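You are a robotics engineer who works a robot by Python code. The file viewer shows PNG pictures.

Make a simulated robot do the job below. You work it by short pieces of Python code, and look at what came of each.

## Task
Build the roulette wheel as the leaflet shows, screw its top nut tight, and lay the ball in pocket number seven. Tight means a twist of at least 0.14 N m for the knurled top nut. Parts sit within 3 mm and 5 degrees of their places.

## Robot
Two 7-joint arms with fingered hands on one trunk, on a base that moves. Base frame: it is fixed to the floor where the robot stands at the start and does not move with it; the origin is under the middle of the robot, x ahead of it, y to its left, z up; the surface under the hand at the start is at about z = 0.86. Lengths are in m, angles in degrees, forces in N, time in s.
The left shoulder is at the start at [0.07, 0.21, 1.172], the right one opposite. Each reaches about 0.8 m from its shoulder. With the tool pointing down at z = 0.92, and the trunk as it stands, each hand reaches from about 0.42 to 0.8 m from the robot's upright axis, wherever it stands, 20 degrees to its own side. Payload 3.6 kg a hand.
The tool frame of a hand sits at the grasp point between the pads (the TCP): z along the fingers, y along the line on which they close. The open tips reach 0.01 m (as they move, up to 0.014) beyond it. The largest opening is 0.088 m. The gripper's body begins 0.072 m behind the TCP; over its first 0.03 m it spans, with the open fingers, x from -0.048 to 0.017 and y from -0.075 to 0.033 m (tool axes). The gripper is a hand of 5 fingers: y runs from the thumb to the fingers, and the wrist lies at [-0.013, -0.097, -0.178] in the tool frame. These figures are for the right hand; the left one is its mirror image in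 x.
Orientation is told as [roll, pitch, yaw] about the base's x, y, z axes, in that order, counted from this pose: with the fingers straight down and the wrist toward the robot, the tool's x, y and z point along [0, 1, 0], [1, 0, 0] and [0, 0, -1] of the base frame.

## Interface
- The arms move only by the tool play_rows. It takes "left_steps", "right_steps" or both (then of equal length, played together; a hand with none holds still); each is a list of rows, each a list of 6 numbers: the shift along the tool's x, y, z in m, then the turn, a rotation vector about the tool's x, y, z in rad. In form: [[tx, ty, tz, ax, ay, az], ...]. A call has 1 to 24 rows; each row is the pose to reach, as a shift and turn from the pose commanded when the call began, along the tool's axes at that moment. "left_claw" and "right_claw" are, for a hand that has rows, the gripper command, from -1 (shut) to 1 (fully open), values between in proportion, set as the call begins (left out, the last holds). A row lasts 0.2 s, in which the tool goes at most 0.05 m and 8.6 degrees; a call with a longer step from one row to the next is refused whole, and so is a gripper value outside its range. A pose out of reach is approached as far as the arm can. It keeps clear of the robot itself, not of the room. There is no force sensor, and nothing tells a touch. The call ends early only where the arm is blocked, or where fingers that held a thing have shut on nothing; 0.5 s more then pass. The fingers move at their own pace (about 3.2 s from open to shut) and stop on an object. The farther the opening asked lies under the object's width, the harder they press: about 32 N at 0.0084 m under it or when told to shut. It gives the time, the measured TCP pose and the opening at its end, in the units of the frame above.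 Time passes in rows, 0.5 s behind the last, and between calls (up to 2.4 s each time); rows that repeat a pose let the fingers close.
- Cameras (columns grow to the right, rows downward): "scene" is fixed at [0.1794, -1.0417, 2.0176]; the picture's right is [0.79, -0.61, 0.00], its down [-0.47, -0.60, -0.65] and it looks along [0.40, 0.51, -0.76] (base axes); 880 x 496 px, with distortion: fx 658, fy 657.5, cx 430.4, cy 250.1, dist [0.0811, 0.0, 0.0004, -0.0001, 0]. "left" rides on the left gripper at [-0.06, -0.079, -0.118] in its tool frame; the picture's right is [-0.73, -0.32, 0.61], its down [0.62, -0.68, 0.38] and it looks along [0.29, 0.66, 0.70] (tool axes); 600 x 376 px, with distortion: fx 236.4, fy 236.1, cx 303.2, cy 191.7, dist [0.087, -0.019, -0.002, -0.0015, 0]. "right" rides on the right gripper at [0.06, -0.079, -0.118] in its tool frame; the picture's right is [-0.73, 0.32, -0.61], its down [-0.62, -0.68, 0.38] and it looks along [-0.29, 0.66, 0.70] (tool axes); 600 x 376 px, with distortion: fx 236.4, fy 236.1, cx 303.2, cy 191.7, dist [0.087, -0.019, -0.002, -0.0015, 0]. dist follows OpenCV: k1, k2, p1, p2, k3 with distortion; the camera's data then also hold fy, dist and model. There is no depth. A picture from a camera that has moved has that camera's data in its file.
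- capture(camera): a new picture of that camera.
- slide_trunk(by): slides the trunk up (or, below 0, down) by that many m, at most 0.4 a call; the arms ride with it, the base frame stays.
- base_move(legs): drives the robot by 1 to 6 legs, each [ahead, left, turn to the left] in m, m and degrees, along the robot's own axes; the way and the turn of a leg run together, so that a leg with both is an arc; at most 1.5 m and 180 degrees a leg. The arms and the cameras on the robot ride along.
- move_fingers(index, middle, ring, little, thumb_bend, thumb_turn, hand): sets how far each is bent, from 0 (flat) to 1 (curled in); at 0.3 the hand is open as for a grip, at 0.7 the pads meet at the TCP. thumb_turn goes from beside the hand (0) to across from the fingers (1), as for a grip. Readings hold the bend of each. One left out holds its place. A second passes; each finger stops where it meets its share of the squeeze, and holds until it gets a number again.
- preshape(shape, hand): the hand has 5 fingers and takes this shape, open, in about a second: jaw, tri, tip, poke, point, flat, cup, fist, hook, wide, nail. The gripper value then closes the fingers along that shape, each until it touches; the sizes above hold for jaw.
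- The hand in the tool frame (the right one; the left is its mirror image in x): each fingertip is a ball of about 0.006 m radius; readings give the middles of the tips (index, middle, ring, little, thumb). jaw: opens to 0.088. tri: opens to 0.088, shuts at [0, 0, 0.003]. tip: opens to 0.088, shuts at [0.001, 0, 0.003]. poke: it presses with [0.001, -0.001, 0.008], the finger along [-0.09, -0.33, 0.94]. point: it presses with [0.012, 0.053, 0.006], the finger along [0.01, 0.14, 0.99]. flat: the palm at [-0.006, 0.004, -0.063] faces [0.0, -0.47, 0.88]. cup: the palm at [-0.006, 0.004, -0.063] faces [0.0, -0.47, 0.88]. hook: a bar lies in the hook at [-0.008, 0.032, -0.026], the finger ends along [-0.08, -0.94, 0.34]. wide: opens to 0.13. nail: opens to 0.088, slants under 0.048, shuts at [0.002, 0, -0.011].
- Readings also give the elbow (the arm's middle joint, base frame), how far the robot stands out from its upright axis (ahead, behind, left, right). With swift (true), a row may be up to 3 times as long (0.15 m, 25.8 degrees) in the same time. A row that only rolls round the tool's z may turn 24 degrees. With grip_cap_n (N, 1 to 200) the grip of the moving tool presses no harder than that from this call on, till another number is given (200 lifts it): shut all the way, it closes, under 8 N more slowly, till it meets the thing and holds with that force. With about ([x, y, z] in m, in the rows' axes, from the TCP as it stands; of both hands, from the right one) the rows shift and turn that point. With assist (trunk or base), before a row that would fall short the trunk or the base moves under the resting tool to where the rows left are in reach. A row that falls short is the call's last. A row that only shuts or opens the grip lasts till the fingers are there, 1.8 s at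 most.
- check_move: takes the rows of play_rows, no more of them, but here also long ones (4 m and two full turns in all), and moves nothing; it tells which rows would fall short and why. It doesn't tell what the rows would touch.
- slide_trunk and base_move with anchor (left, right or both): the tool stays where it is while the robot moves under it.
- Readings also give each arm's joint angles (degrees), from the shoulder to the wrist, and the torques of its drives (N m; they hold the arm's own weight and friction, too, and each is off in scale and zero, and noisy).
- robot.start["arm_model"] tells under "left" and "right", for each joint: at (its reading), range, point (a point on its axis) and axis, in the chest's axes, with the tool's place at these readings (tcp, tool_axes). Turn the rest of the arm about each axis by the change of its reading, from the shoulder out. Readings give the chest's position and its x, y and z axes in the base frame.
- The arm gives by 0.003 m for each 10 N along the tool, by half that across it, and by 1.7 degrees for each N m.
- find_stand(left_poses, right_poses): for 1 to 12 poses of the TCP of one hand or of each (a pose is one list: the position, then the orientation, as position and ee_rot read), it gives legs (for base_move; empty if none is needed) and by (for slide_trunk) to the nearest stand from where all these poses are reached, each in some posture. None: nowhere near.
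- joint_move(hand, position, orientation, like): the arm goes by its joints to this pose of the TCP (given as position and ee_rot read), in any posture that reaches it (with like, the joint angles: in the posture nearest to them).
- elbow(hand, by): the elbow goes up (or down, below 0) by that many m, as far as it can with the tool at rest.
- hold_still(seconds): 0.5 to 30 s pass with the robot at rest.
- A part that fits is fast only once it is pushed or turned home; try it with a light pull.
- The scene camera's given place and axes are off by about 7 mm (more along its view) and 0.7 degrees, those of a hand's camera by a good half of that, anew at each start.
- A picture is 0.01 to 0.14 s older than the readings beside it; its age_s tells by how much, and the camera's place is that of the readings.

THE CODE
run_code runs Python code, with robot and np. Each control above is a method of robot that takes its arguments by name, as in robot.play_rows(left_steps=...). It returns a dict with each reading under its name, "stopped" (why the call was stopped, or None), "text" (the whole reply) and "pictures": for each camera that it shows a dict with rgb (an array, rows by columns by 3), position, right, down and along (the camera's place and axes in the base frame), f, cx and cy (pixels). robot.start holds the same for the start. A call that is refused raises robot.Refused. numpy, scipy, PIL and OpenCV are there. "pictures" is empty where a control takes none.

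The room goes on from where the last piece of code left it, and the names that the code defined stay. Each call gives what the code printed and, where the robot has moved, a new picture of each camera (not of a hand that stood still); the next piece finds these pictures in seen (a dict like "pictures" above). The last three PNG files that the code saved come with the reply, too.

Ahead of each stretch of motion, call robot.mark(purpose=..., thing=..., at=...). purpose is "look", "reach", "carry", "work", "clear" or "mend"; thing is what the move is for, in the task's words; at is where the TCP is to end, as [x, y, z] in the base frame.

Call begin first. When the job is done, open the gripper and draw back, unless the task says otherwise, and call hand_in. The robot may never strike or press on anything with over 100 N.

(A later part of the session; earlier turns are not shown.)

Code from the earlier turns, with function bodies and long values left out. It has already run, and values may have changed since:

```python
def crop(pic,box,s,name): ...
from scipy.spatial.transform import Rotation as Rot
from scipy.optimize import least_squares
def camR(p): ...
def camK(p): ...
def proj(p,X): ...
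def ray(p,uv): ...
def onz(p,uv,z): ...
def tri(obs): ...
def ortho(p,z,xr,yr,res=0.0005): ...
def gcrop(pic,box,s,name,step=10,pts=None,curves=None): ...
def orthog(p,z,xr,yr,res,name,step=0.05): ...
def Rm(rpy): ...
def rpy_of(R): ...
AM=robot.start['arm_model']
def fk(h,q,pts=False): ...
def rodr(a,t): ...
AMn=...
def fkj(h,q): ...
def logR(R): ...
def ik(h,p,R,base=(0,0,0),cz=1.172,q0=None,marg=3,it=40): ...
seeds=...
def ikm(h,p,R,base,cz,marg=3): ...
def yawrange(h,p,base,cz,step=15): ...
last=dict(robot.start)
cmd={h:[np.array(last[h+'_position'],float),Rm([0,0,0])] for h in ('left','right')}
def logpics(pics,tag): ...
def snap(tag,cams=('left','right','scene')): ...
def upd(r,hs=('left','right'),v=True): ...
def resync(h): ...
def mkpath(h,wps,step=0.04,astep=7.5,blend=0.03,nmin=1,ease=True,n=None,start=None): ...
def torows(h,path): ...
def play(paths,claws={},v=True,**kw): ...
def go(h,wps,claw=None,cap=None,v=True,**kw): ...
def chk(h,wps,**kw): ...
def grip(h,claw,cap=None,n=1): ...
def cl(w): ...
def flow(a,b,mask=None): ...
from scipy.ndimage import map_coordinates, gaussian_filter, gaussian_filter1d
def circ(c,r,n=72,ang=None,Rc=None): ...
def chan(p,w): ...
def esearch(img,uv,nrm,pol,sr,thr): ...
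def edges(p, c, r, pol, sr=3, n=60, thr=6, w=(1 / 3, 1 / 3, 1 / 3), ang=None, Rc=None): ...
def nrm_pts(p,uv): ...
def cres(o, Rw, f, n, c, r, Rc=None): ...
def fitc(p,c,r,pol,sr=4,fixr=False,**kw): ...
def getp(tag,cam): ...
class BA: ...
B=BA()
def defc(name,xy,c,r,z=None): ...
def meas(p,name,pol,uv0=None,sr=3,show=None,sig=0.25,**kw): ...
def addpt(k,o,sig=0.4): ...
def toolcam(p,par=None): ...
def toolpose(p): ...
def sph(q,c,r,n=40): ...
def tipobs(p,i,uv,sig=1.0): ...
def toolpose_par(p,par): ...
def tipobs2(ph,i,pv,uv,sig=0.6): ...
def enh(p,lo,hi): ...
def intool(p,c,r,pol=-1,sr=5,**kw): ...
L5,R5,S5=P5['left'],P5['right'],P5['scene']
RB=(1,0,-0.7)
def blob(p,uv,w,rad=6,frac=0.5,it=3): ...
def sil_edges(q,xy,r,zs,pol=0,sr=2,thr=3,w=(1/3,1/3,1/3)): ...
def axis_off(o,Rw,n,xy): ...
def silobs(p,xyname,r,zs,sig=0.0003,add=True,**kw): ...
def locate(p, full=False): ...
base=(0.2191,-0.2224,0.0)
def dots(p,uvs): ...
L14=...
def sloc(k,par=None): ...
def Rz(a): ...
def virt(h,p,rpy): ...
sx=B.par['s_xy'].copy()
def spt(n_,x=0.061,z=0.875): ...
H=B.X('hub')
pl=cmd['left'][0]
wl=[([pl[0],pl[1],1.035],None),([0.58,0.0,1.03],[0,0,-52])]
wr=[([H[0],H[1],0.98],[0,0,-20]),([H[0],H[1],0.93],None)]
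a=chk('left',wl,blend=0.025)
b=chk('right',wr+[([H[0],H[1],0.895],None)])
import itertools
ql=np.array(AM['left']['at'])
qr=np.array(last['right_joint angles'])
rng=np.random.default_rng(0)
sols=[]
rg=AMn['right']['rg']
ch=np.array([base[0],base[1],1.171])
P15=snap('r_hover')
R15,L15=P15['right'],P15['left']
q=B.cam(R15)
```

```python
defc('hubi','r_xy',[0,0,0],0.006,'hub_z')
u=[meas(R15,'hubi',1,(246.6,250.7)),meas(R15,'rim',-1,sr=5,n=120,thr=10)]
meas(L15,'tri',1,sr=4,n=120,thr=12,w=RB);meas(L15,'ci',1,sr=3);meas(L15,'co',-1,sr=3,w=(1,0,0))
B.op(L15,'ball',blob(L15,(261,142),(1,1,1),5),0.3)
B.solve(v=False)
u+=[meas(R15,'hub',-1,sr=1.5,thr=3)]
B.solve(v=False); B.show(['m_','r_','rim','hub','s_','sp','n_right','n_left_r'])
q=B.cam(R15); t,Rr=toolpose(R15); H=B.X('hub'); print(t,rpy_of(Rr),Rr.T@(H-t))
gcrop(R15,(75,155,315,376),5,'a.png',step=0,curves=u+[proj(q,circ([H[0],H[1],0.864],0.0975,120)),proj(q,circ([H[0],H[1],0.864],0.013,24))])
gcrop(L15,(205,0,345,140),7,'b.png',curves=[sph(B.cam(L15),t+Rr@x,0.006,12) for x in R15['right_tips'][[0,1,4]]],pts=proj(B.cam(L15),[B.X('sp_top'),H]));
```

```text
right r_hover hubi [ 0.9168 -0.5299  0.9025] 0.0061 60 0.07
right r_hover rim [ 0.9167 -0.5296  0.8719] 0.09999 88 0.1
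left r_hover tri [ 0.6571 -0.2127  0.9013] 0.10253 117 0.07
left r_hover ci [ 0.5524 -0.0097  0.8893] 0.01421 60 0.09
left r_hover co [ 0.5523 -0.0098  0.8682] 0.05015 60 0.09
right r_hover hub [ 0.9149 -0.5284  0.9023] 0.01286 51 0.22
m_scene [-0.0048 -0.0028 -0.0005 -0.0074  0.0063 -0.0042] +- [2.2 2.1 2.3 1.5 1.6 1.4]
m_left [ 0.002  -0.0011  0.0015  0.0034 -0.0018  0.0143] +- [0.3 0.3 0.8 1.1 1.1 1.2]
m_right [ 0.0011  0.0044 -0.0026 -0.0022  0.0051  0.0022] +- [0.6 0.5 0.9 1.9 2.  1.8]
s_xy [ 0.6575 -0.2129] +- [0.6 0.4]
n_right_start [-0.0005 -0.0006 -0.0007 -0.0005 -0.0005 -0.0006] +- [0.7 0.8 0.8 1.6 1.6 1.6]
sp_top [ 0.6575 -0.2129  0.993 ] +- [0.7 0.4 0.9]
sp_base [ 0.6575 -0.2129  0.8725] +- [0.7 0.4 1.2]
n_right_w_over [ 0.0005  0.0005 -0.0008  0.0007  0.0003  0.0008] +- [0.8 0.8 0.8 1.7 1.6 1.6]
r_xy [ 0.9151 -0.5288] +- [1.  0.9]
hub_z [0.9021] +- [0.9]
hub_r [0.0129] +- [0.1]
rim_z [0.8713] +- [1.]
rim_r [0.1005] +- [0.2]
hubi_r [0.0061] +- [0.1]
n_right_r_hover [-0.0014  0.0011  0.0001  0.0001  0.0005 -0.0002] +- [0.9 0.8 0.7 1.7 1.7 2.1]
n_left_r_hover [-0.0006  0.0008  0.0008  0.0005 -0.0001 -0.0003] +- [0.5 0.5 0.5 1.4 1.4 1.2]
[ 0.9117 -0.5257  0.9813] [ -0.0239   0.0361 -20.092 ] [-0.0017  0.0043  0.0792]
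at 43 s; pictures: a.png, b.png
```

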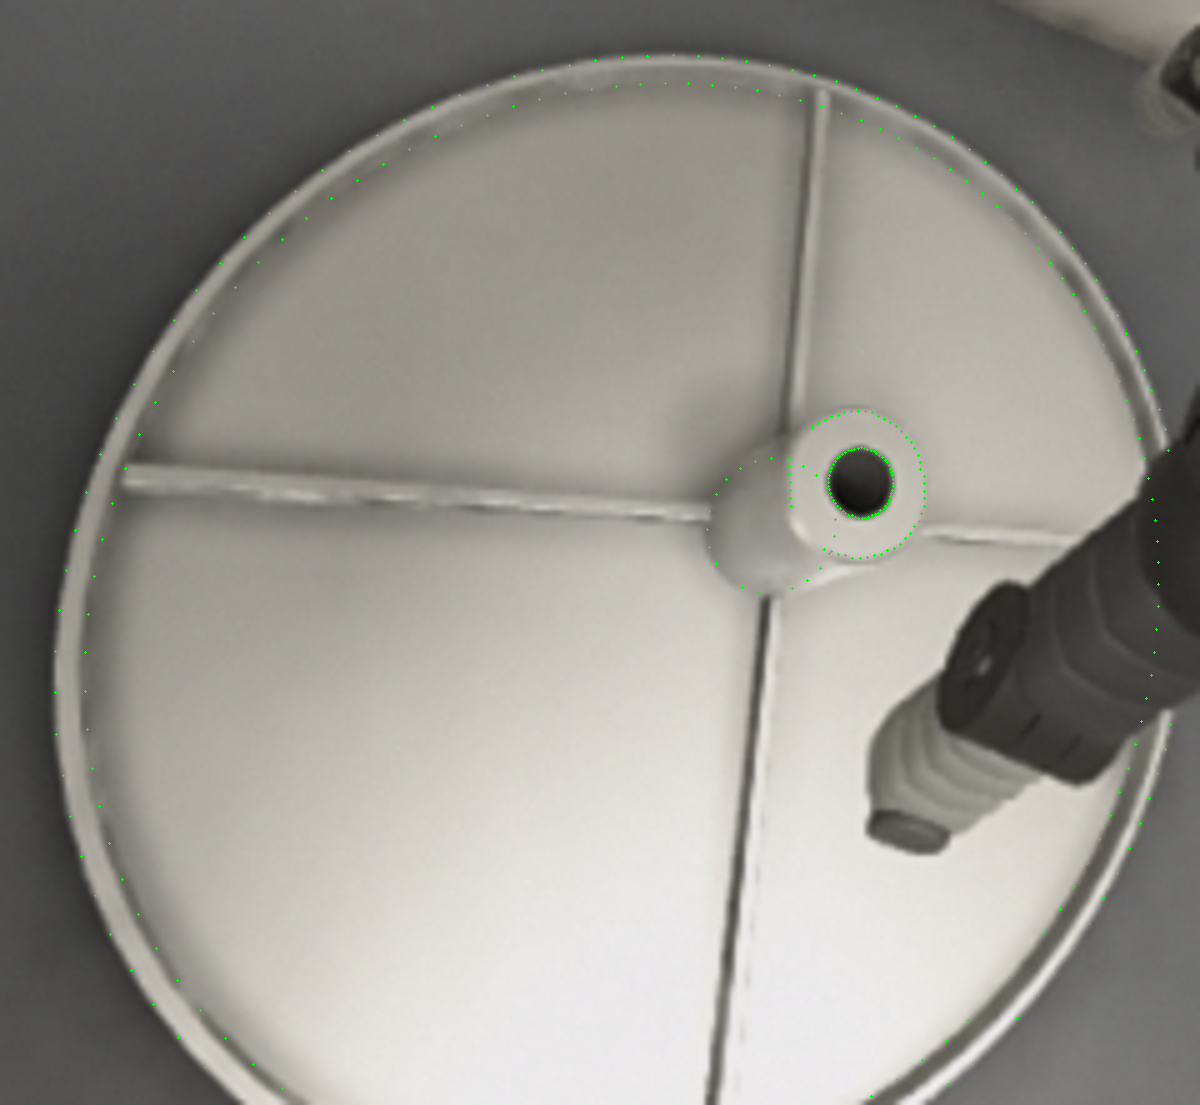

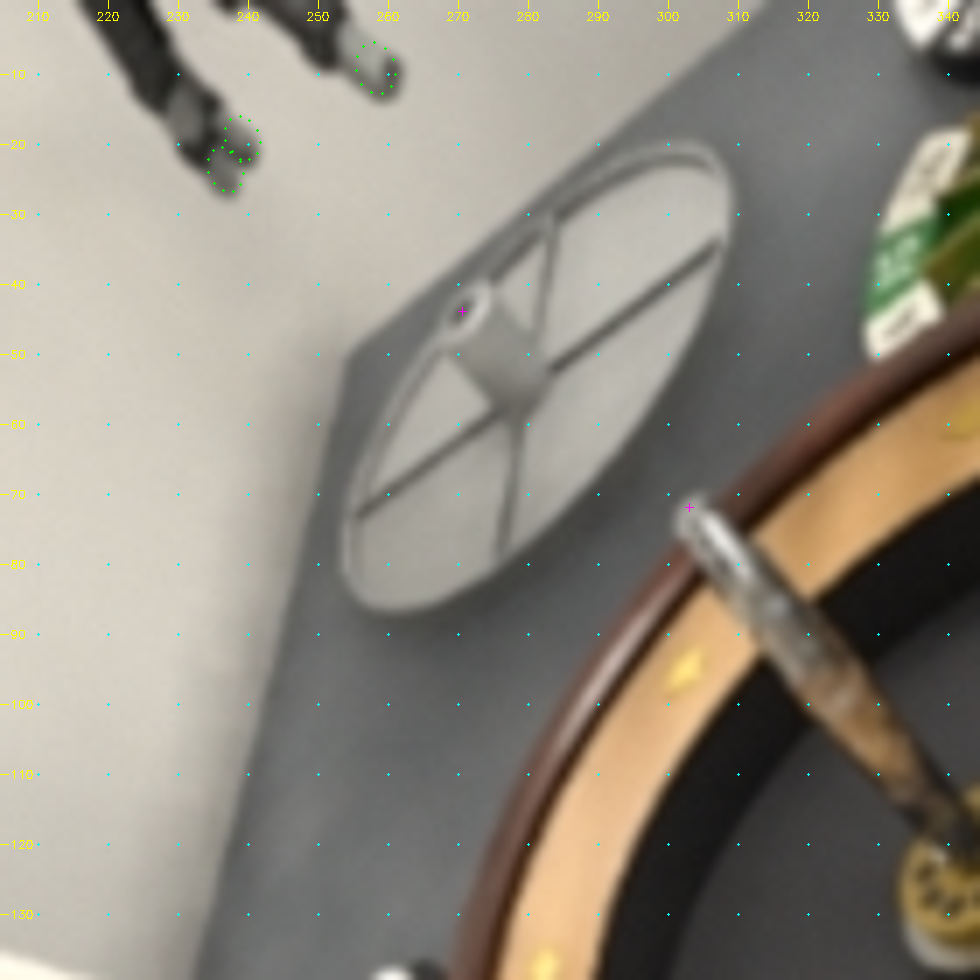

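```python
cmd['right']=[t,Rr]; cmd['left']=list(toolpose(L15))
g=H-Rm([0,0,-20])@np.array([0,-0.001,-0.0045])
go('right',[(g+[0,0,0.03],[0,0,-20]),(g,None)],claw=cl(0.040),step=0.015,blend=0.01)
R16=snap('r_low',('right',))['right']
def rotor_in(q,c0,Rc,sr=3,hole=True,ang=None,thr=8):
    # 5-dof pose of the rotor (hub top centre, axis) seen by camera q; Rc: columns x,y,up
    dz=B.C('hub')[0][2]-B.C('rim')[0][2]; rr=B.C('rim')[1]; ri=B.C('hubi')[1]; x=np.r_[c0,0,0]
    for s_ in(sr,2,1.25):
        Rq=Rc@Rot.from_rotvec([x[3],x[4],0]).as_matrix()
        u1=edges(q,x[:3]-Rq[:,2]*dz,rr,-1,s_,n=180,thr=thr,Rc=Rq,ang=ang,w=(0,0.2,0.8)); u2=edges(q,x[:3],ri,1,s_,n=30,Rc=Rq,thr=10)
        n1,n2=nrm_pts(q,u1),nrm_pts(q,u2)
        def f(x):
            Rq=Rc@Rot.from_rotvec([x[3],x[4],0]).as_matrix()
            return np.r_[cres(q['position'],camR(q),q['f'],n1,x[:3]-Rq[:,2]*dz,rr,Rq),cres(q['position'],camR(q),q['f'],n2,x[:3],ri,Rq)]
        so=least_squares(f,x,loss='cauchy',f_scale=0.25,x_scale=[1e-3]*3+[1e-2]*2); x=so.x
    Rq=Rc@Rot.from_rotvec([x[3],x[4],0]).as_matrix(); ok=abs(so.fun)<0.5
    print('rotor',(x[:3]*1000).round(2),'axis',Rq[:,2],ok.sum(),len(ok),so.fun[ok].std().round(2)); return x[:3],Rq,np.r_[u1,u2][ok]
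UP=np.diag([1,-1,-1.])
Ht,Rq,uv=rotor_in(toolcam(R16),[0,-0.001,-0.0045],UP,5)
gcrop(R16,(100,100,400,376),3.5,'a.png',step=0,curves=[uv]);print(last['right_fingertips'])
```

```text
right pos [0.9164, -0.5312, 0.8973] rot [-0.2, 0.0, -20.0] gap 0.0406 d(mm) [ 0.4 -2.  -0.3] q [81.2, 37.6, -92.6, 59.8, 57.7, -54.7, 55.0] t 44.4
rotor [ 0.42 -0.84 -3.42] axis [-0.0042  0.0016 -1.    ] 137 141 0.12
[[0.0073, 0.0256, 0.0035], [-0.0076, 0.026, 0.0028], [-0.0215, -0.0063, -0.0467], [-0.0314, -0.007, -0.0515], [0.0003, -0.0255, 0.0017]]
at 44 s; pictures: scene, right, a.png
```

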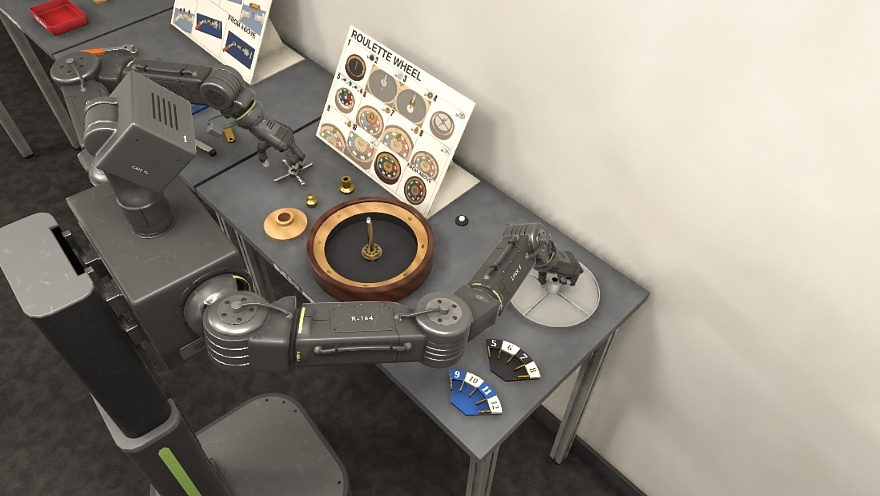

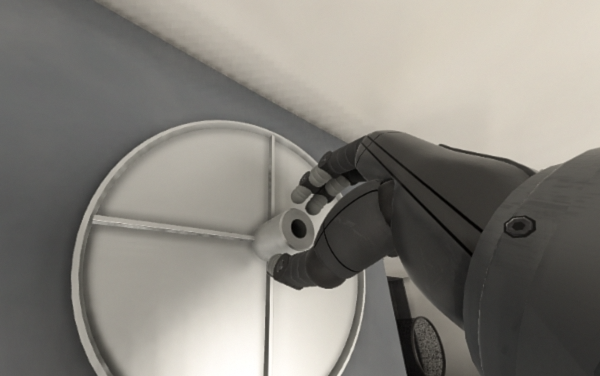

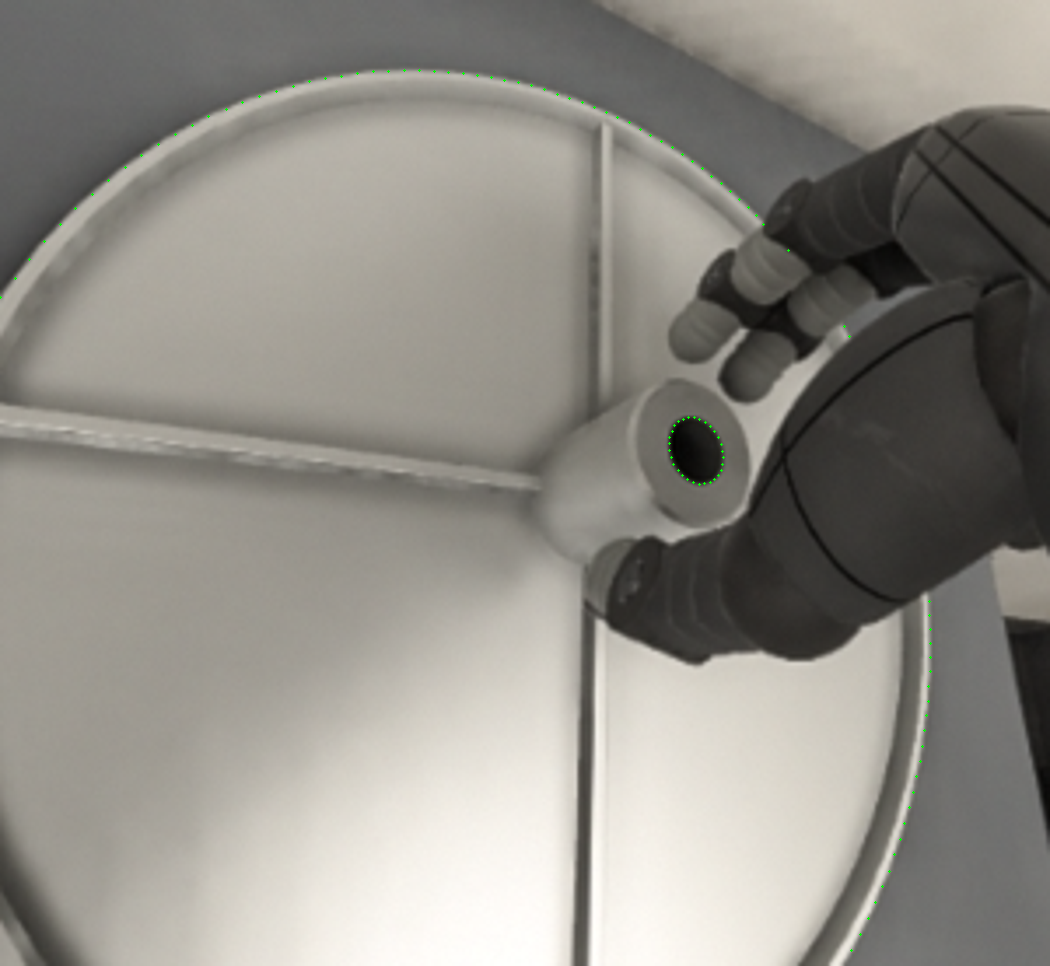

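```python
grip('right',-1,cap=18); print(last['right_fingertips'],last['right_joint torques'])
R17=snap('r_grip',('right',))['right']; Ht,Rq,uv=rotor_in(toolcam(R17),Ht,UP,4)
robot.mark(purpose='carry',thing='rotor',at=[0.658,-0.213,0.936])
p0=cmd['right'][0]
go('right',[(p0+[0,0,0.03],None)],step=0.012); print(last['right_fingertips'],last['right_joint torques'])
R18=snap('r_lift',('right',))['right']; Ht,Rq,uv=rotor_in(toolcam(R18),Ht,Rq,6)
gcrop(R18,(60,100,400,376),3,'a.png',step=0,curves=[uv]);
```

```text
right pos [0.9161, -0.5312, 0.8969] rot [-0.2, 0.0, -20.0] gap 0.0193 d(mm) [ 0.1 -2.  -0.7] q [81.2, 37.7, -92.6, 59.9, 57.6, -54.6, 55.1] t 46.6
[[0.0084, 0.0135, 0.0032], [-0.0081, 0.0132, 0.0027], [-0.0192, -0.0059, -0.0508], [-0.0302, -0.0067, -0.057], [0.0011, -0.0183, 0.0019]] [19.29, 1.31, 4.68, 0.1, -0.15, 0.31, 0.03]
rotor [ 0.47 -0.58 -3.76] axis [-0.0036  0.0018 -1.    ] 134 136 0.12
right pos [0.9196, -0.5318, 0.9254] rot [-0.2, 0.0, -20.0] gap 0.018 d(mm) [ 3.6 -2.6 -2.2] q [84.4, 38.7, -92.9, 61.9, 59.3, -57.4, 54.3] t 47.9
[[0.0066, 0.014, 0.0035], [-0.0081, 0.0129, 0.0033], [-0.0209, -0.0039, -0.0546], [-0.0307, -0.0055, -0.0587], [0.0002, -0.0182, 0.0027]] [23.49, 0.38, 5.87, -0.1, -0.29, 0.55, 0.04]
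rotor [ 0.2  -0.28 -2.68] axis [-0.0091  0.0141 -0.9999] 134 135 0.13
at 48 s; pictures: scene, right, a.png
```

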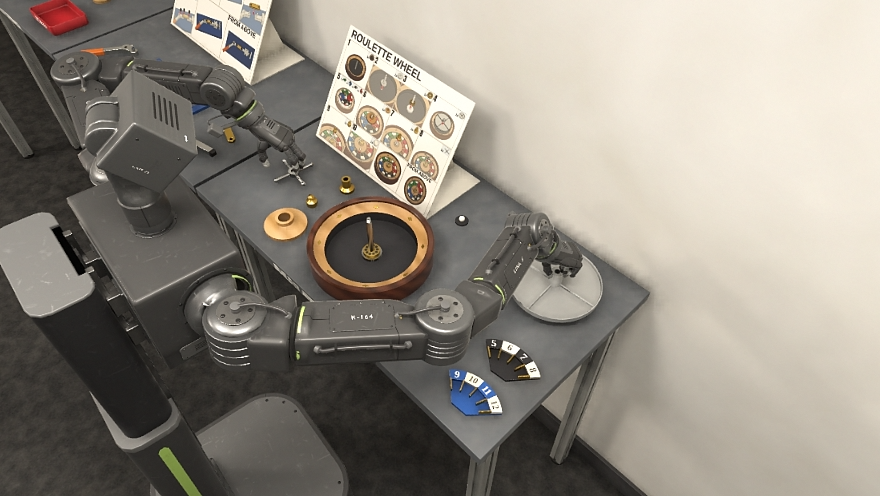

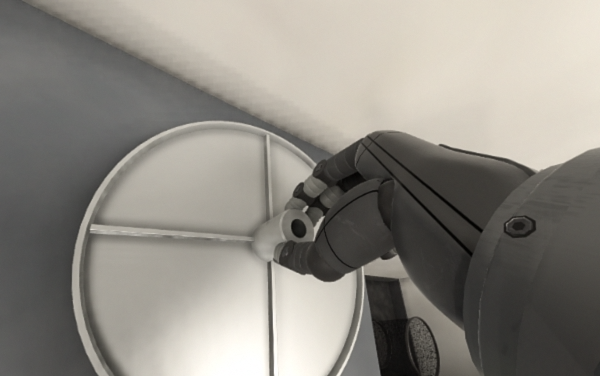

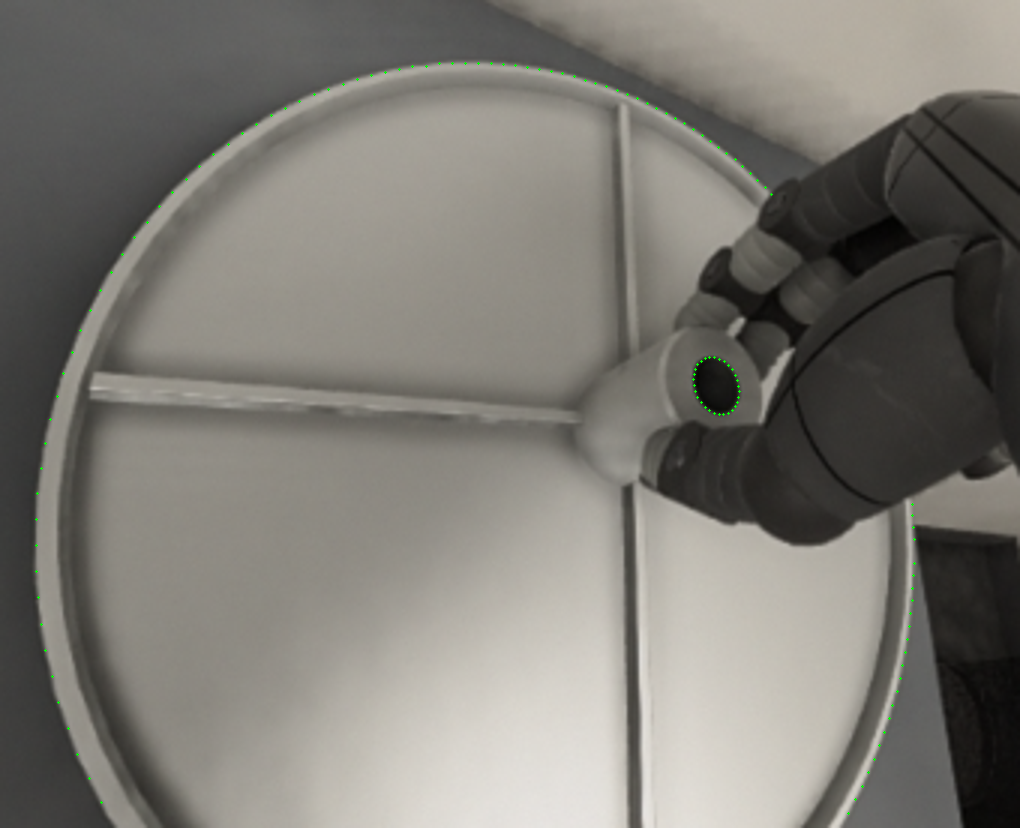

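```python
def ribang(q,c,Rq,guess,span=12,zr=0.0335,rs=np.linspace(0.03,0.09,25),ks=range(4)):
    img=chan(q,(1/3,)*3); out=[]
    for k in ks:
        A=guess+90*k+np.arange(-span,span,0.1); sc=[]
        for a in np.radians(A):
            e=Rq@[np.cos(a),np.sin(a),0]; n=Rq@[-np.sin(a),np.cos(a),0]; v=[]
            for o in(-0.002,-0.0005,0.0005,0.002):
                uv=proj(q,c-Rq[:,2]*zr+np.outer(rs,e)+o*n); v.append(map_coordinates(img,[uv[:,1],uv[:,0]],order=1,mode='nearest'))
            sc.append(np.median(v[1]+v[2]-v[0]-v[3]))
        out.append((round(A[np.argmax(sc)]-90*k,1),round(max(sc),1)))
    return out
print(ribang(toolcam(R18),Ht,Rq,30))
wr=[([p0[0]-0.01,p0[1]+0.012,1.02],None),([0.76,-0.34,1.06],[0,0,15]),([sx[0],sx[1],1.06],[0,0,38]),([sx[0],sx[1],1.048],None)]
b=chk('right',wr+[([sx[0],sx[1],0.93],None)],step=0.03,astep=6)
if 'every row' in b['text']:
    go('right',wr,step=0.028,astep=5.5)
    P19=snap('r_over'); R19,L19,S19=P19['right'],P19['left'],P19['scene']
    Ht,Rq,uv=rotor_in(toolcam(R19),Ht,Rq,4)
```

```text
[(np.float64(29.9), np.float64(61.0)), (np.float64(30.9), np.float64(121.2)), (np.float64(21.1), np.float64(1.1)), (np.float64(29.6), np.float64(53.9))]
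every row is in reach
right fingertips at the last pose, as now bent (base frame): [[0.665, -0.202, 0.926], [0.674, -0.213, 0.926], [0.668, -0.234, 0.984], [0.674, -0.243, 0.988], [0.644, -0.226, 0.927]]
right pos [0.66, -0.2149, 1.0455] rot [0.2, 0.0, 38.1] gap 0.018 d(mm) [ 3.  -2.3 -2.5] q [100.0, 33.9, -90.0, 122.7, 69.6, -67.8, 57.0] t 53.2
rotor [ 0.17 -0.35 -2.59] axis [-0.0075  0.0115 -0.9999] 119 126 0.16
at 53 s; pictures: scene, right
```

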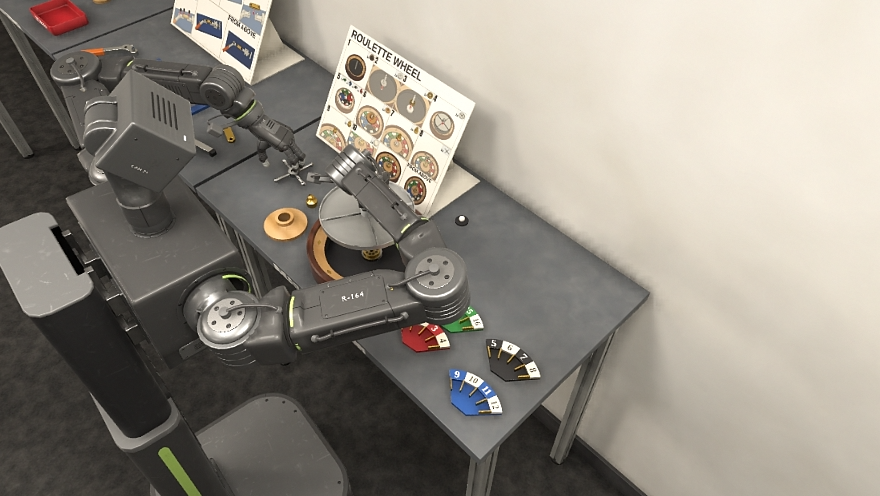

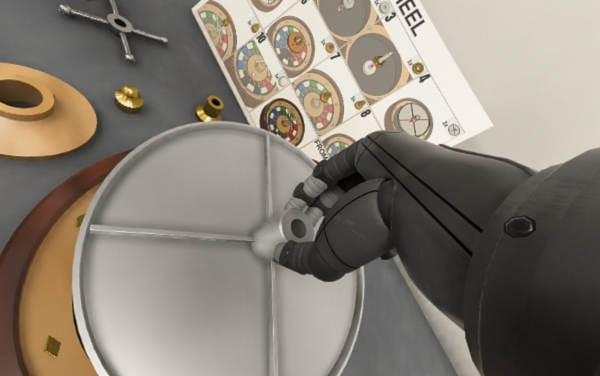

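```python
def locateL(p,cone=True):
    B.pic(p); kk='n_left_'+p['tag']
    if cone: meas(p,'ci',1,sr=3);meas(p,'co',-1,sr=3,w=(1,0,0))
    return locate(p)
locateL(L19)
meas(R19,'ci',1,sr=4);meas(R19,'co',-1,sr=3,w=(1,0,0))
q=B.cam(R19); print(proj(q,[B.X(k) for k in('tur_top','cross','d2','d1','x1')]))
gcrop(R19,(0,0,280,180),4.5,'a.png',pts=proj(q,[B.X(k) for k in('tur_top','cross','x1')]))
t,Rr=toolpose(R19); print(t,rpy_of(Rr)); Hw=t+Rr@Ht; Rw_=Rr@Rq
dz=B.C('hub')[0][2]-B.C('rim')[0][2]; rr=B.C('rim')[1]
q=B.cam(L19); gcrop(L19,(220,0,470,220),5,'b.png',curves=[proj(q,circ(Hw-Rw_[:,2]*dz,rr,Rc=Rw_))],pts=proj(q,[Hw]))
q=B.cam(S19); gcrop(S19,(295,165,440,290),7,'c.png',curves=[proj(q,circ(Hw-Rw_[:,2]*dz,rr,Rc=Rw_))],pts=proj(q,[Hw]));
```

```text
left r_over ci [ 0.5518 -0.0091  0.8887] 0.01431 60 0.1
left r_over co [ 0.5516 -0.0091  0.8675] 0.05039 60 0.09
located [0.5773 0.0022 1.0262] [ -0.28  -0.18 -51.75] vs cmd [ 0.2  0.6 -0.1] 89 0.08
right r_over ci [ 0.5526 -0.0088  0.8887] 0.01447 40 0.09
right r_over co [ 0.5525 -0.0089  0.8675] 0.05042 34 0.09
[[215.0776 102.0657]
 [120.824   23.2372]
 [ 81.7347 219.0886]
 [174.7049 167.2923]
 [163.859   39.3414]]
[ 0.6577 -0.2147  1.0471] [ 0.1655  0.1485 38.0463]
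at 53 s; pictures: a.png, b.png, c.png
```

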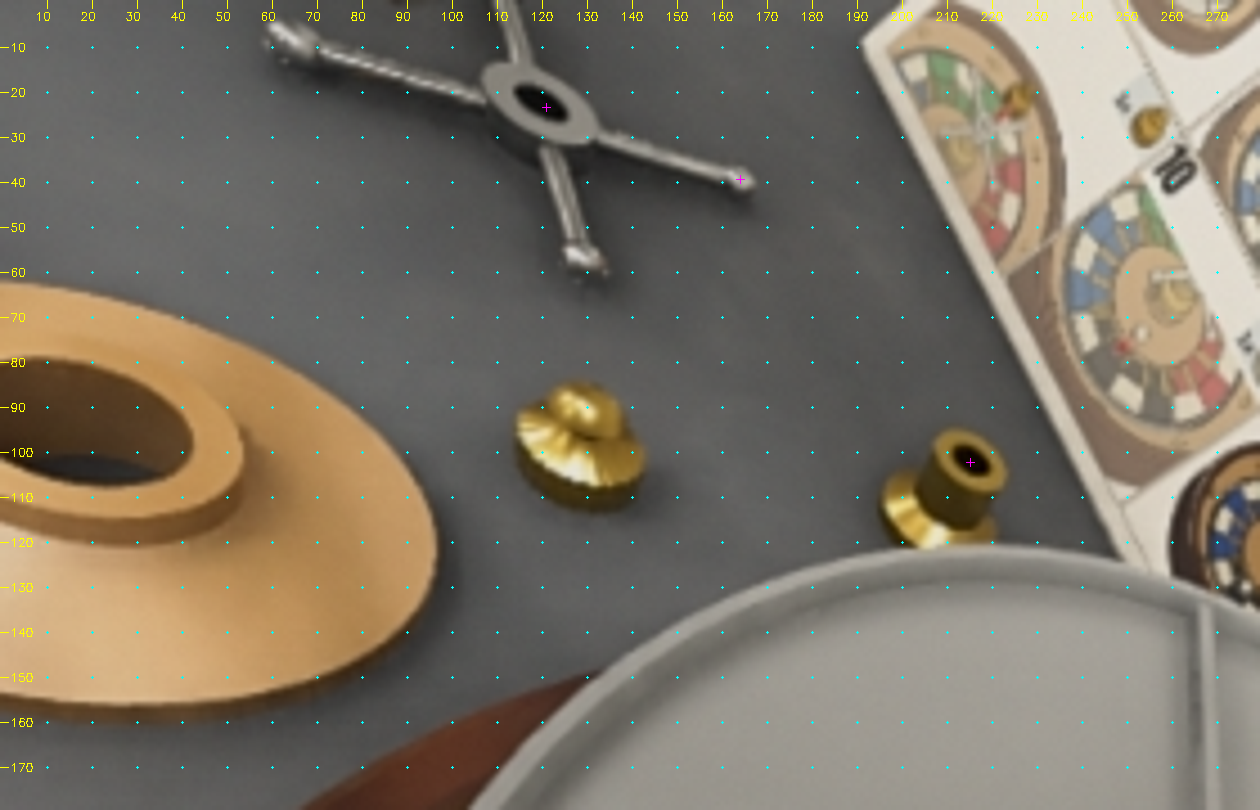

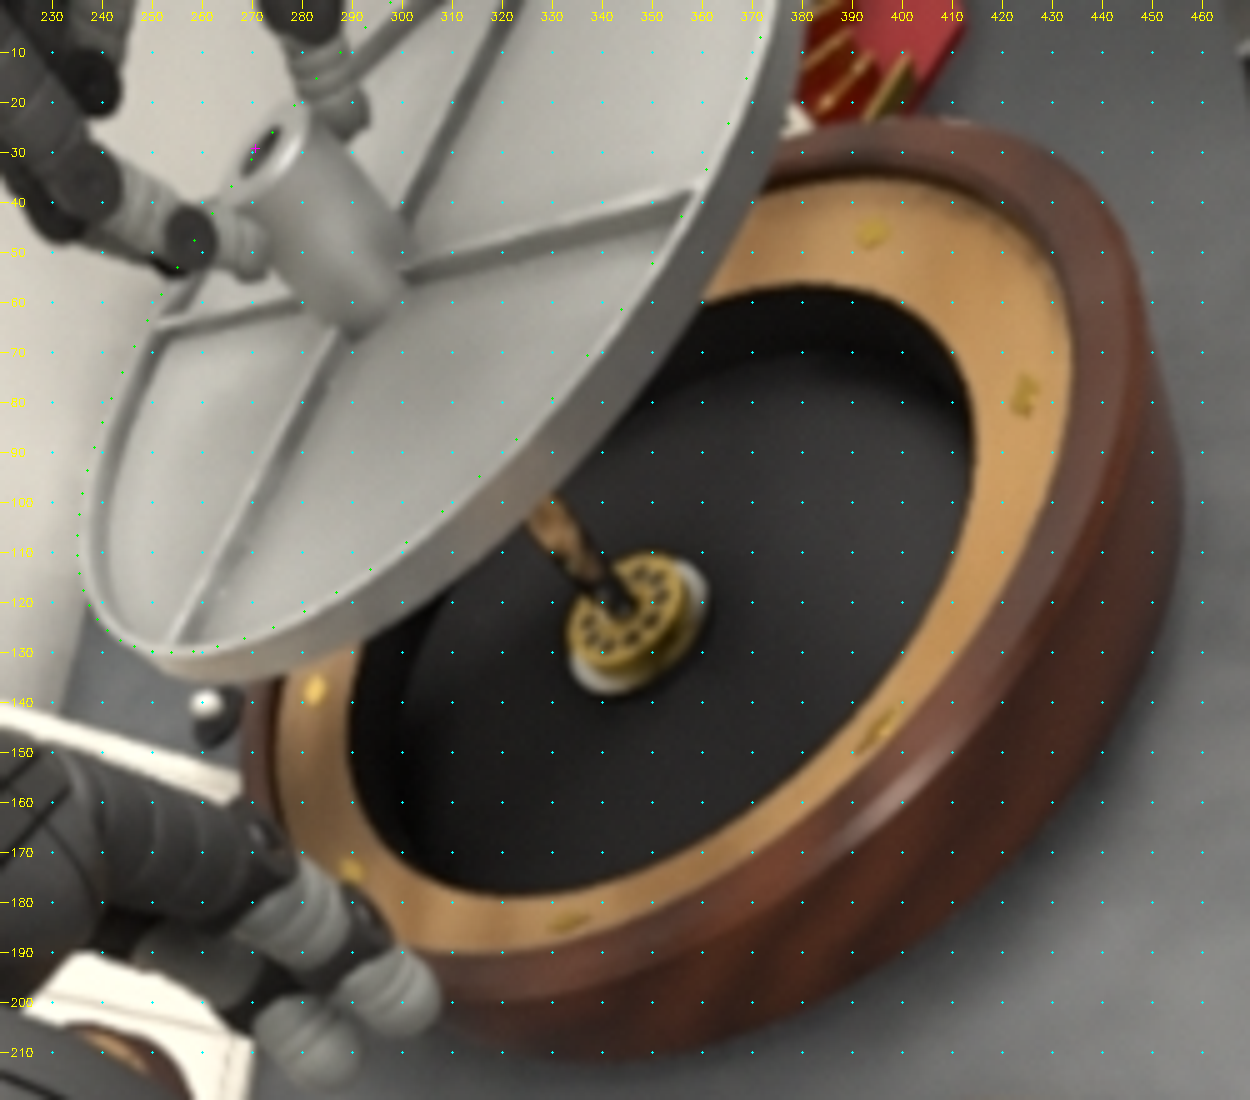

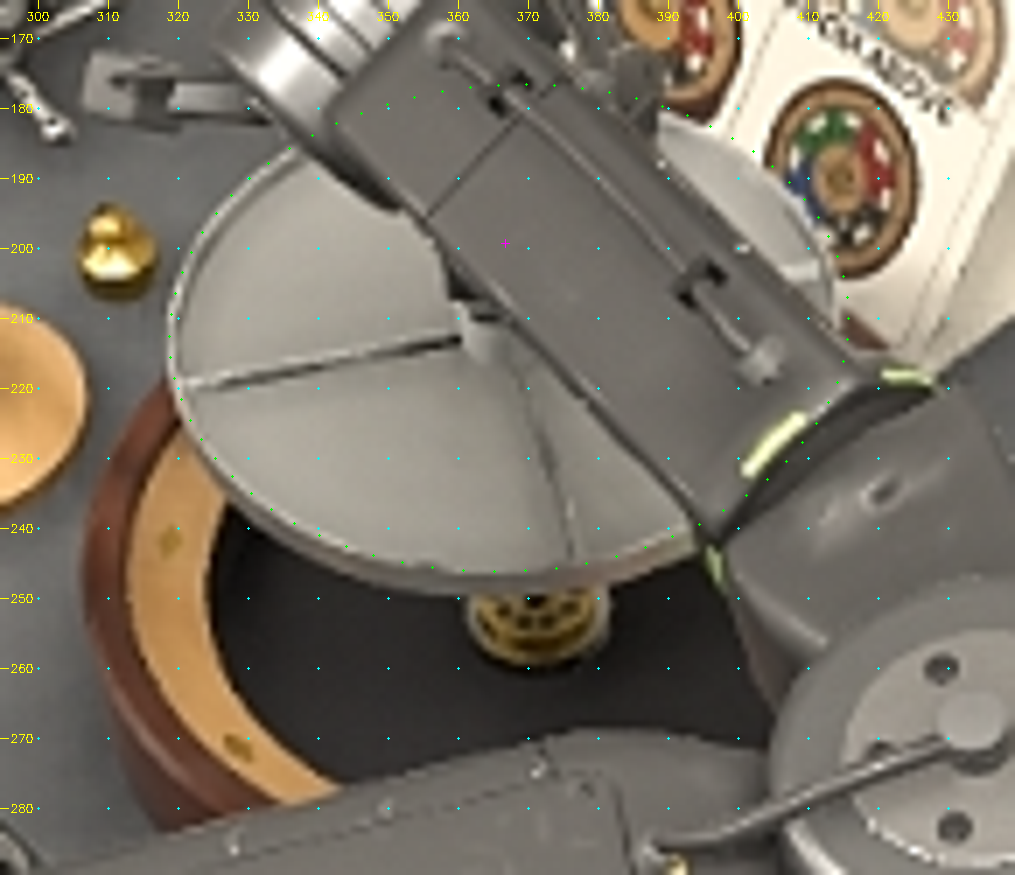

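```python
def rotor_multi(qs,c0,Rc,holes,sr=3,thr=6):
    dz=B.C('hub')[0][2]-B.C('rim')[0][2]; rr=B.C('rim')[1]; x=np.r_[c0,0,0]
    for s_ in(sr,1.5,1.0):
        Rq=Rc@Rot.from_rotvec([x[3],x[4],0]).as_matrix()
        us=[edges(q,x[:3]-Rq[:,2]*dz,rr,-1,s_,n=120,thr=thr,Rc=Rq,w=(0,0.2,0.8)) for q in qs]; ns=[nrm_pts(q,u) for q,u in zip(qs,us)]
        hs=[blob(q,proj(q,x[:3])[0],(-1,-1,-1),5,0.8) if h else None for q,h in zip(qs,holes)]
        def f(x):
            Rq=Rc@Rot.from_rotvec([x[3],x[4],0]).as_matrix()
            return np.concatenate([cres(q['position'],camR(q),q['f'],n,x[:3]-Rq[:,2]*dz,rr,Rq) for q,n in zip(qs,ns)]+[np.tile(proj(q,x[:3])[0]-h,3) for q,h in zip(qs,hs) if h is not None])
        so=least_squares(f,x,loss='cauchy',f_scale=0.3,x_scale=[1e-3]*3+[1e-2]*2); x=so.x
    Rq=Rc@Rot.from_rotvec([x[3],x[4],0]).as_matrix(); ok=abs(so.fun)<0.5
    print('rotor top',x[:3],'axis',Rq[:,2],'bottom off spindle (mm)',((x[:3]-Rq[:,2]*0.043)[:2]-B.par['s_xy'])*1000,ok.sum(),len(ok),so.fun[ok].std().round(2),so.fun[-2:]); return x[:3],Rq,us
B.op(R19,'tur_top',blob(R19,(215,101.8),(-1,-1,0),5,0.8),0.3);B.op(R19,'cross',blob(R19,(119.5,22.3),(-1,-1,-1),8,0.8),0.3)
B.op(S19,'cross',blob(S19,(293,170),(-1,-1,-1),3,0.8),0.3)
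B.op(R19,'d3',(52.3,345.5),1.0)
for k,uv in dict(d0=(289.7,173.8),d7=(282.5,137.3),d1=(333.4,183.8),d2=(394.3,146),d3=(424.6,78.7),d4=(394,46)).items(): B.op(L19,k,uv,0.5)
B.solve(v=False); sx=B.par['s_xy'].copy(); SP=B.X('sp_top')
t,Rr=toolpose(R19); Ht,Rq,uv=rotor_in(toolcam(R19),Ht,Rq,2); Hw=t+Rr@Ht; Rw_=Rr@Rq
print(t,rpy_of(Rr),'by right:',Hw,Rw_[:,2],((Hw-Rw_[:,2]*0.043)[:2]-sx)*1000)
rotor_multi([B.cam(L19)],Hw,Rw_,[1])
Hm,Rm_,us=rotor_multi([B.cam(L19),B.cam(S19)],Hw,Rw_,[1,0])
gcrop(L19,(220,0,400,150),5,'b.png',step=0,curves=[us[0]]);B.show(['m_'])
```

```text
rotor [ 0.28 -0.52 -2.65] axis [-0.0072  0.0114 -0.9999] 118 126 0.16
[ 0.6572 -0.215   1.0471] [ 0.133   0.1288 37.9908] by right: [ 0.6566 -0.215   1.0498] [0.0167 0.0009 0.9999] [-1.582  -2.1793]
rotor top [ 0.6573 -0.2147  1.0474] axis [ 0.013  -0.005   0.9999] bottom off spindle (mm) [-0.739  -1.5992] 53 61 0.12 [-0.2306  2.1012]
rotor top [ 0.6564 -0.2138  1.0481] axis [ 0.0168 -0.0041  0.9999] bottom off spindle (mm) [-1.8362 -0.7455] 127 149 0.17 [-0.3191  1.6259]
m_scene [-0.0042 -0.0027 -0.0004 -0.0073  0.0059 -0.0046] +- [2.1 2.  2.2 1.4 1.5 1.4]
m_left [ 0.002  -0.001   0.0016  0.0035 -0.0019  0.0143] +- [0.3 0.3 0.8 1.1 1.1 1.2]
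m_right [ 0.0009  0.0044 -0.0029 -0.0021  0.0061  0.0022] +- [0.5 0.5 0.8 1.7 1.8 1.6]
at 53 s; pictures: b.png
```

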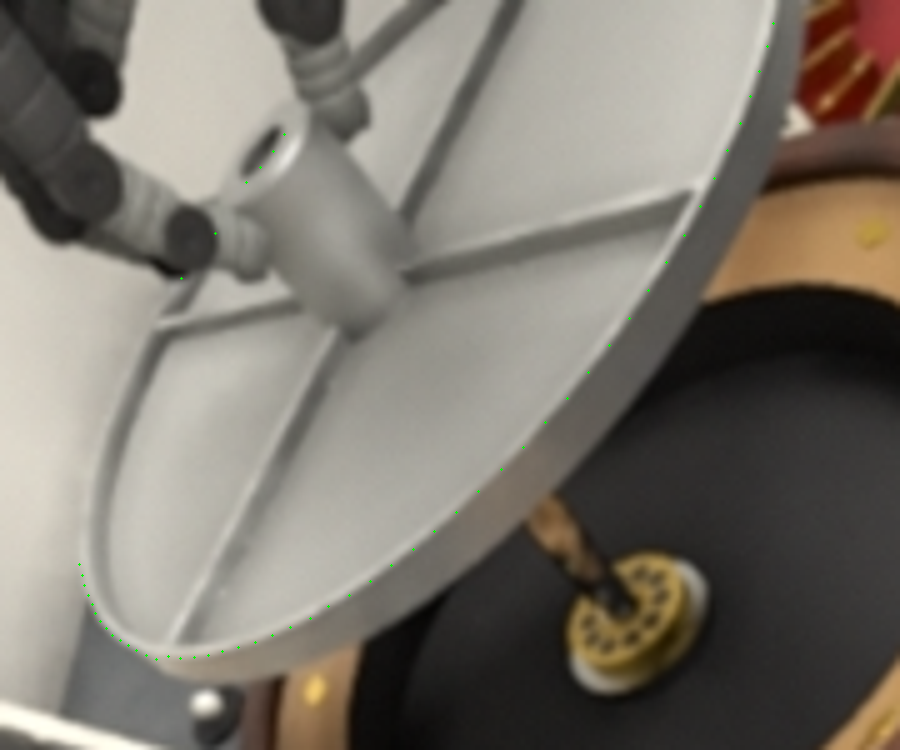

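```python
def align(t,Rr,bot,axis,goal,yaw=0):
    v=np.cross(axis,[0,0,1]); dR=Rz(np.radians(yaw))@Rot.from_rotvec(v).as_matrix()
    return np.array(goal)+dR@(t-bot),dR@Rr
cmd['right']=[t,Rr]
bot=np.r_[sx+[-0.0013,-0.0015],1.0058]
g,Rg=align(t,Rr,bot,[0.015,-0.002,1],[*sx,1.0])
go('right',[(g,Rg),(g-[0,0,0.014],None)],step=0.005,blend=0.001)
print(last['right_joint torques'])
def rotor_check(tag):
    global Ht,Rq
    Pp=snap(tag); Rp,Lp,Sp=Pp['right'],Pp['left'],Pp['scene']
    locateL(Lp); Ht,Rq,uv=rotor_in(toolcam(Rp),Ht,Rq,3)
    t,Rr=toolpose(Rp); Hw=t+Rr@Ht; Rw_=Rr@Rq; print('by right reading',Hw,Rw_[:,2],((Hw-Rw_[:,2]*0.043)[:2]-sx)*1000)
    rotor_multi([B.cam(Lp)],Hw,Rw_,[0])
    Hm,Rm_,us=rotor_multi([B.cam(Lp),B.cam(Sp)],Hw,Rw_,[0,0])
    q=B.cam(Lp); gcrop(Lp,(220,0,440,200),5,'b.png',step=0,curves=[us[0],proj(q,circ(Hm,0.013,24)),proj(q,[[*sx,z] for z in np.linspace(0.88,1.05,18)])])
    return Pp
P20=rotor_check('r_tip')
```

```text
right pos [0.6586, -0.2131, 1.0258] rot [-0.7, -0.4, 38.1] gap 0.0168 d(mm) [ 0.7  0.3 -1.5] q [97.8, 33.6, -91.6, 123.4, 65.1, -67.1, 58.6] t 54.7
[16.44, -0.17, 6.71, -0.91, -0.52, 0.49, 0.09]
left r_tip ci [ 0.5519 -0.0091  0.8886] 0.01431 60 0.1
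left r_tip co [ 0.5518 -0.0091  0.8675] 0.05041 60 0.09
located [0.5774 0.0022 1.0262] [ -0.29  -0.17 -51.77] vs cmd [ 0.4  0.6 -0.1] 76 0.06
rotor [ 0.42 -0.32 -2.53] axis [-0.0184  0.0198 -0.9996] 125 128 0.19
by right reading [ 0.6588 -0.2126  1.0318] [ 0.016  -0.0001  0.9999] [0.6399 0.2786]
rotor top [ 0.6572 -0.212   1.0298] axis [0.0091 0.0057 0.9999] bottom off spindle (mm) [-0.7014  0.6662] 85 90 0.13 [-0.1124 -0.0055]
rotor top [ 0.6573 -0.2121  1.0297] axis [0.0086 0.005  1.    ] bottom off spindle (mm) [-0.6272  0.5623] 152 172 0.17 [-0.0303  0.0053]
at 55 s; pictures: scene, right, b.png
```

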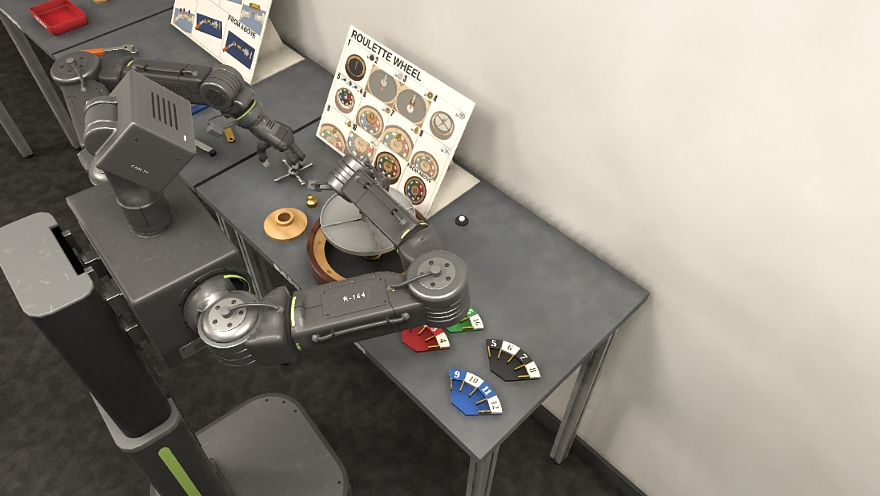

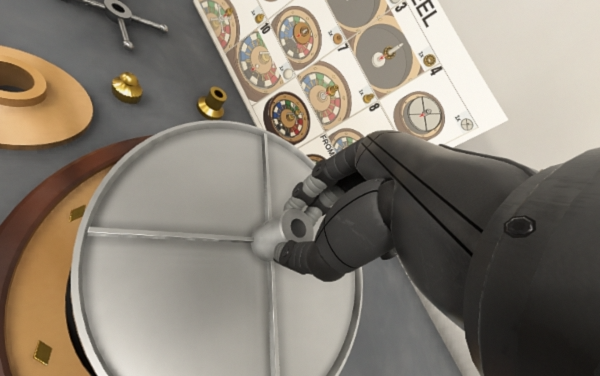

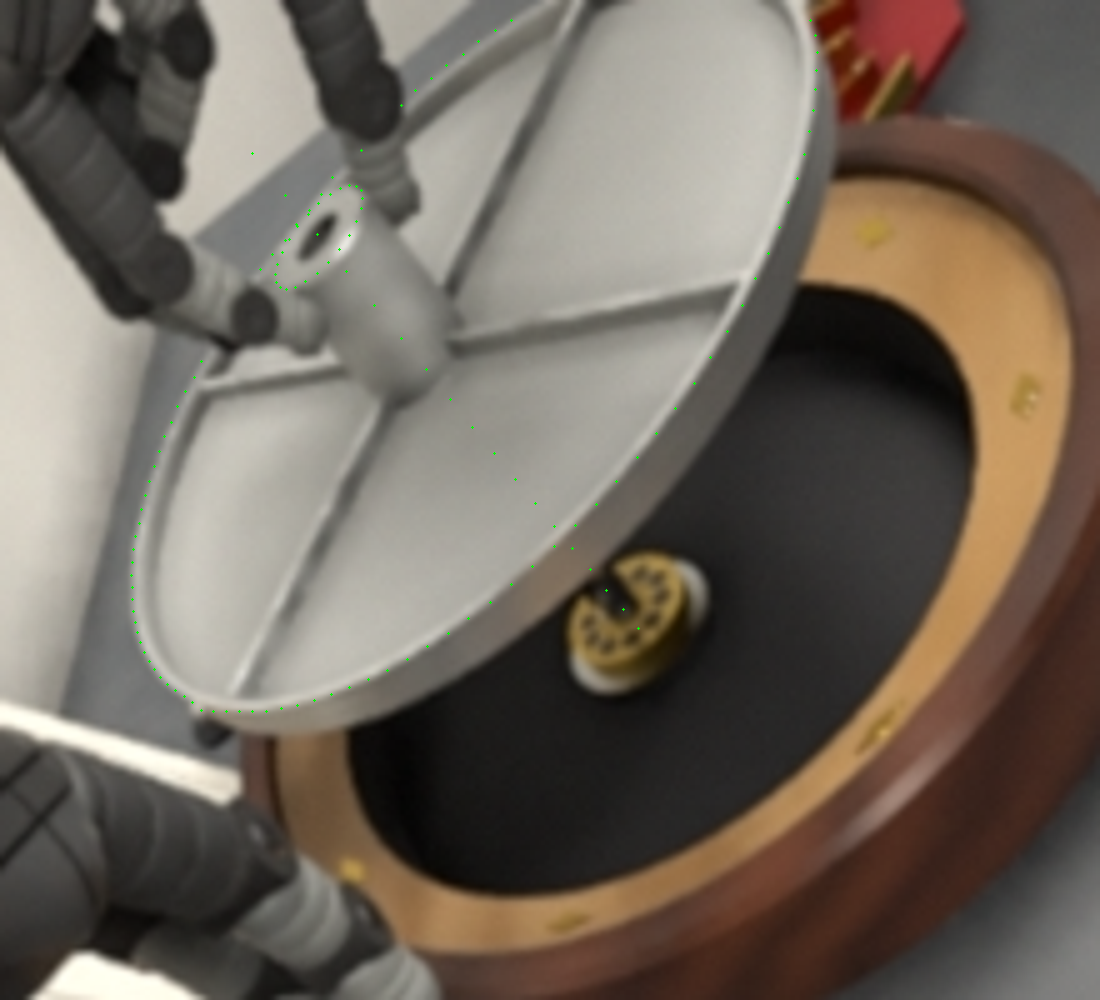

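```python
p=cmd['right'][0]+[0.0002,-0.0005,0]
go('right',[(p-[0,0,0.004],None),(p-[0,0,0.05],None)],step=0.007,blend=0.001)
print(last['right_joint torques'])
P21=rotor_check('r_mid')
```

```text
right pos [0.66, -0.2143, 0.9777] rot [-0.6, -0.4, 38.1] gap 0.0167 d(mm) [ 1.9 -0.4  0.4] q [92.9, 33.5, -96.2, 123.5, 56.7, -64.0, 61.1] t 56.8
[16.79, 0.06, 6.85, -0.4, -0.59, 0.51, 0.09]
left r_mid ci [ 0.5518 -0.0091  0.8886] 0.01431 60 0.1
left r_mid co [ 0.5517 -0.0091  0.8675] 0.05038 60 0.09
located [0.5775 0.002  1.0262] [ -0.29  -0.1  -51.77] vs cmd [ 0.4  0.4 -0.1] 57 0.13
rotor [ 0.9  -0.34 -2.42] axis [-0.0131  0.0208 -0.9997] 120 128 0.17
by right reading [ 0.6598 -0.2132  0.98  ] [0.0154 0.0034 0.9999] [ 1.6427 -0.4634]
rotor top [ 0.658  -0.2127  0.9794] axis [0.0071 0.0106 0.9999] bottom off spindle (mm) [ 0.2222 -0.2077] 104 105 0.18 [-0.1122 -0.1639]
rotor top [ 0.6579 -0.2127  0.9794] axis [0.0072 0.0096 0.9999] bottom off spindle (mm) [ 0.124  -0.1649] 173 192 0.2 [0.6424 0.9971]
at 57 s; pictures: scene, right, b.png
```

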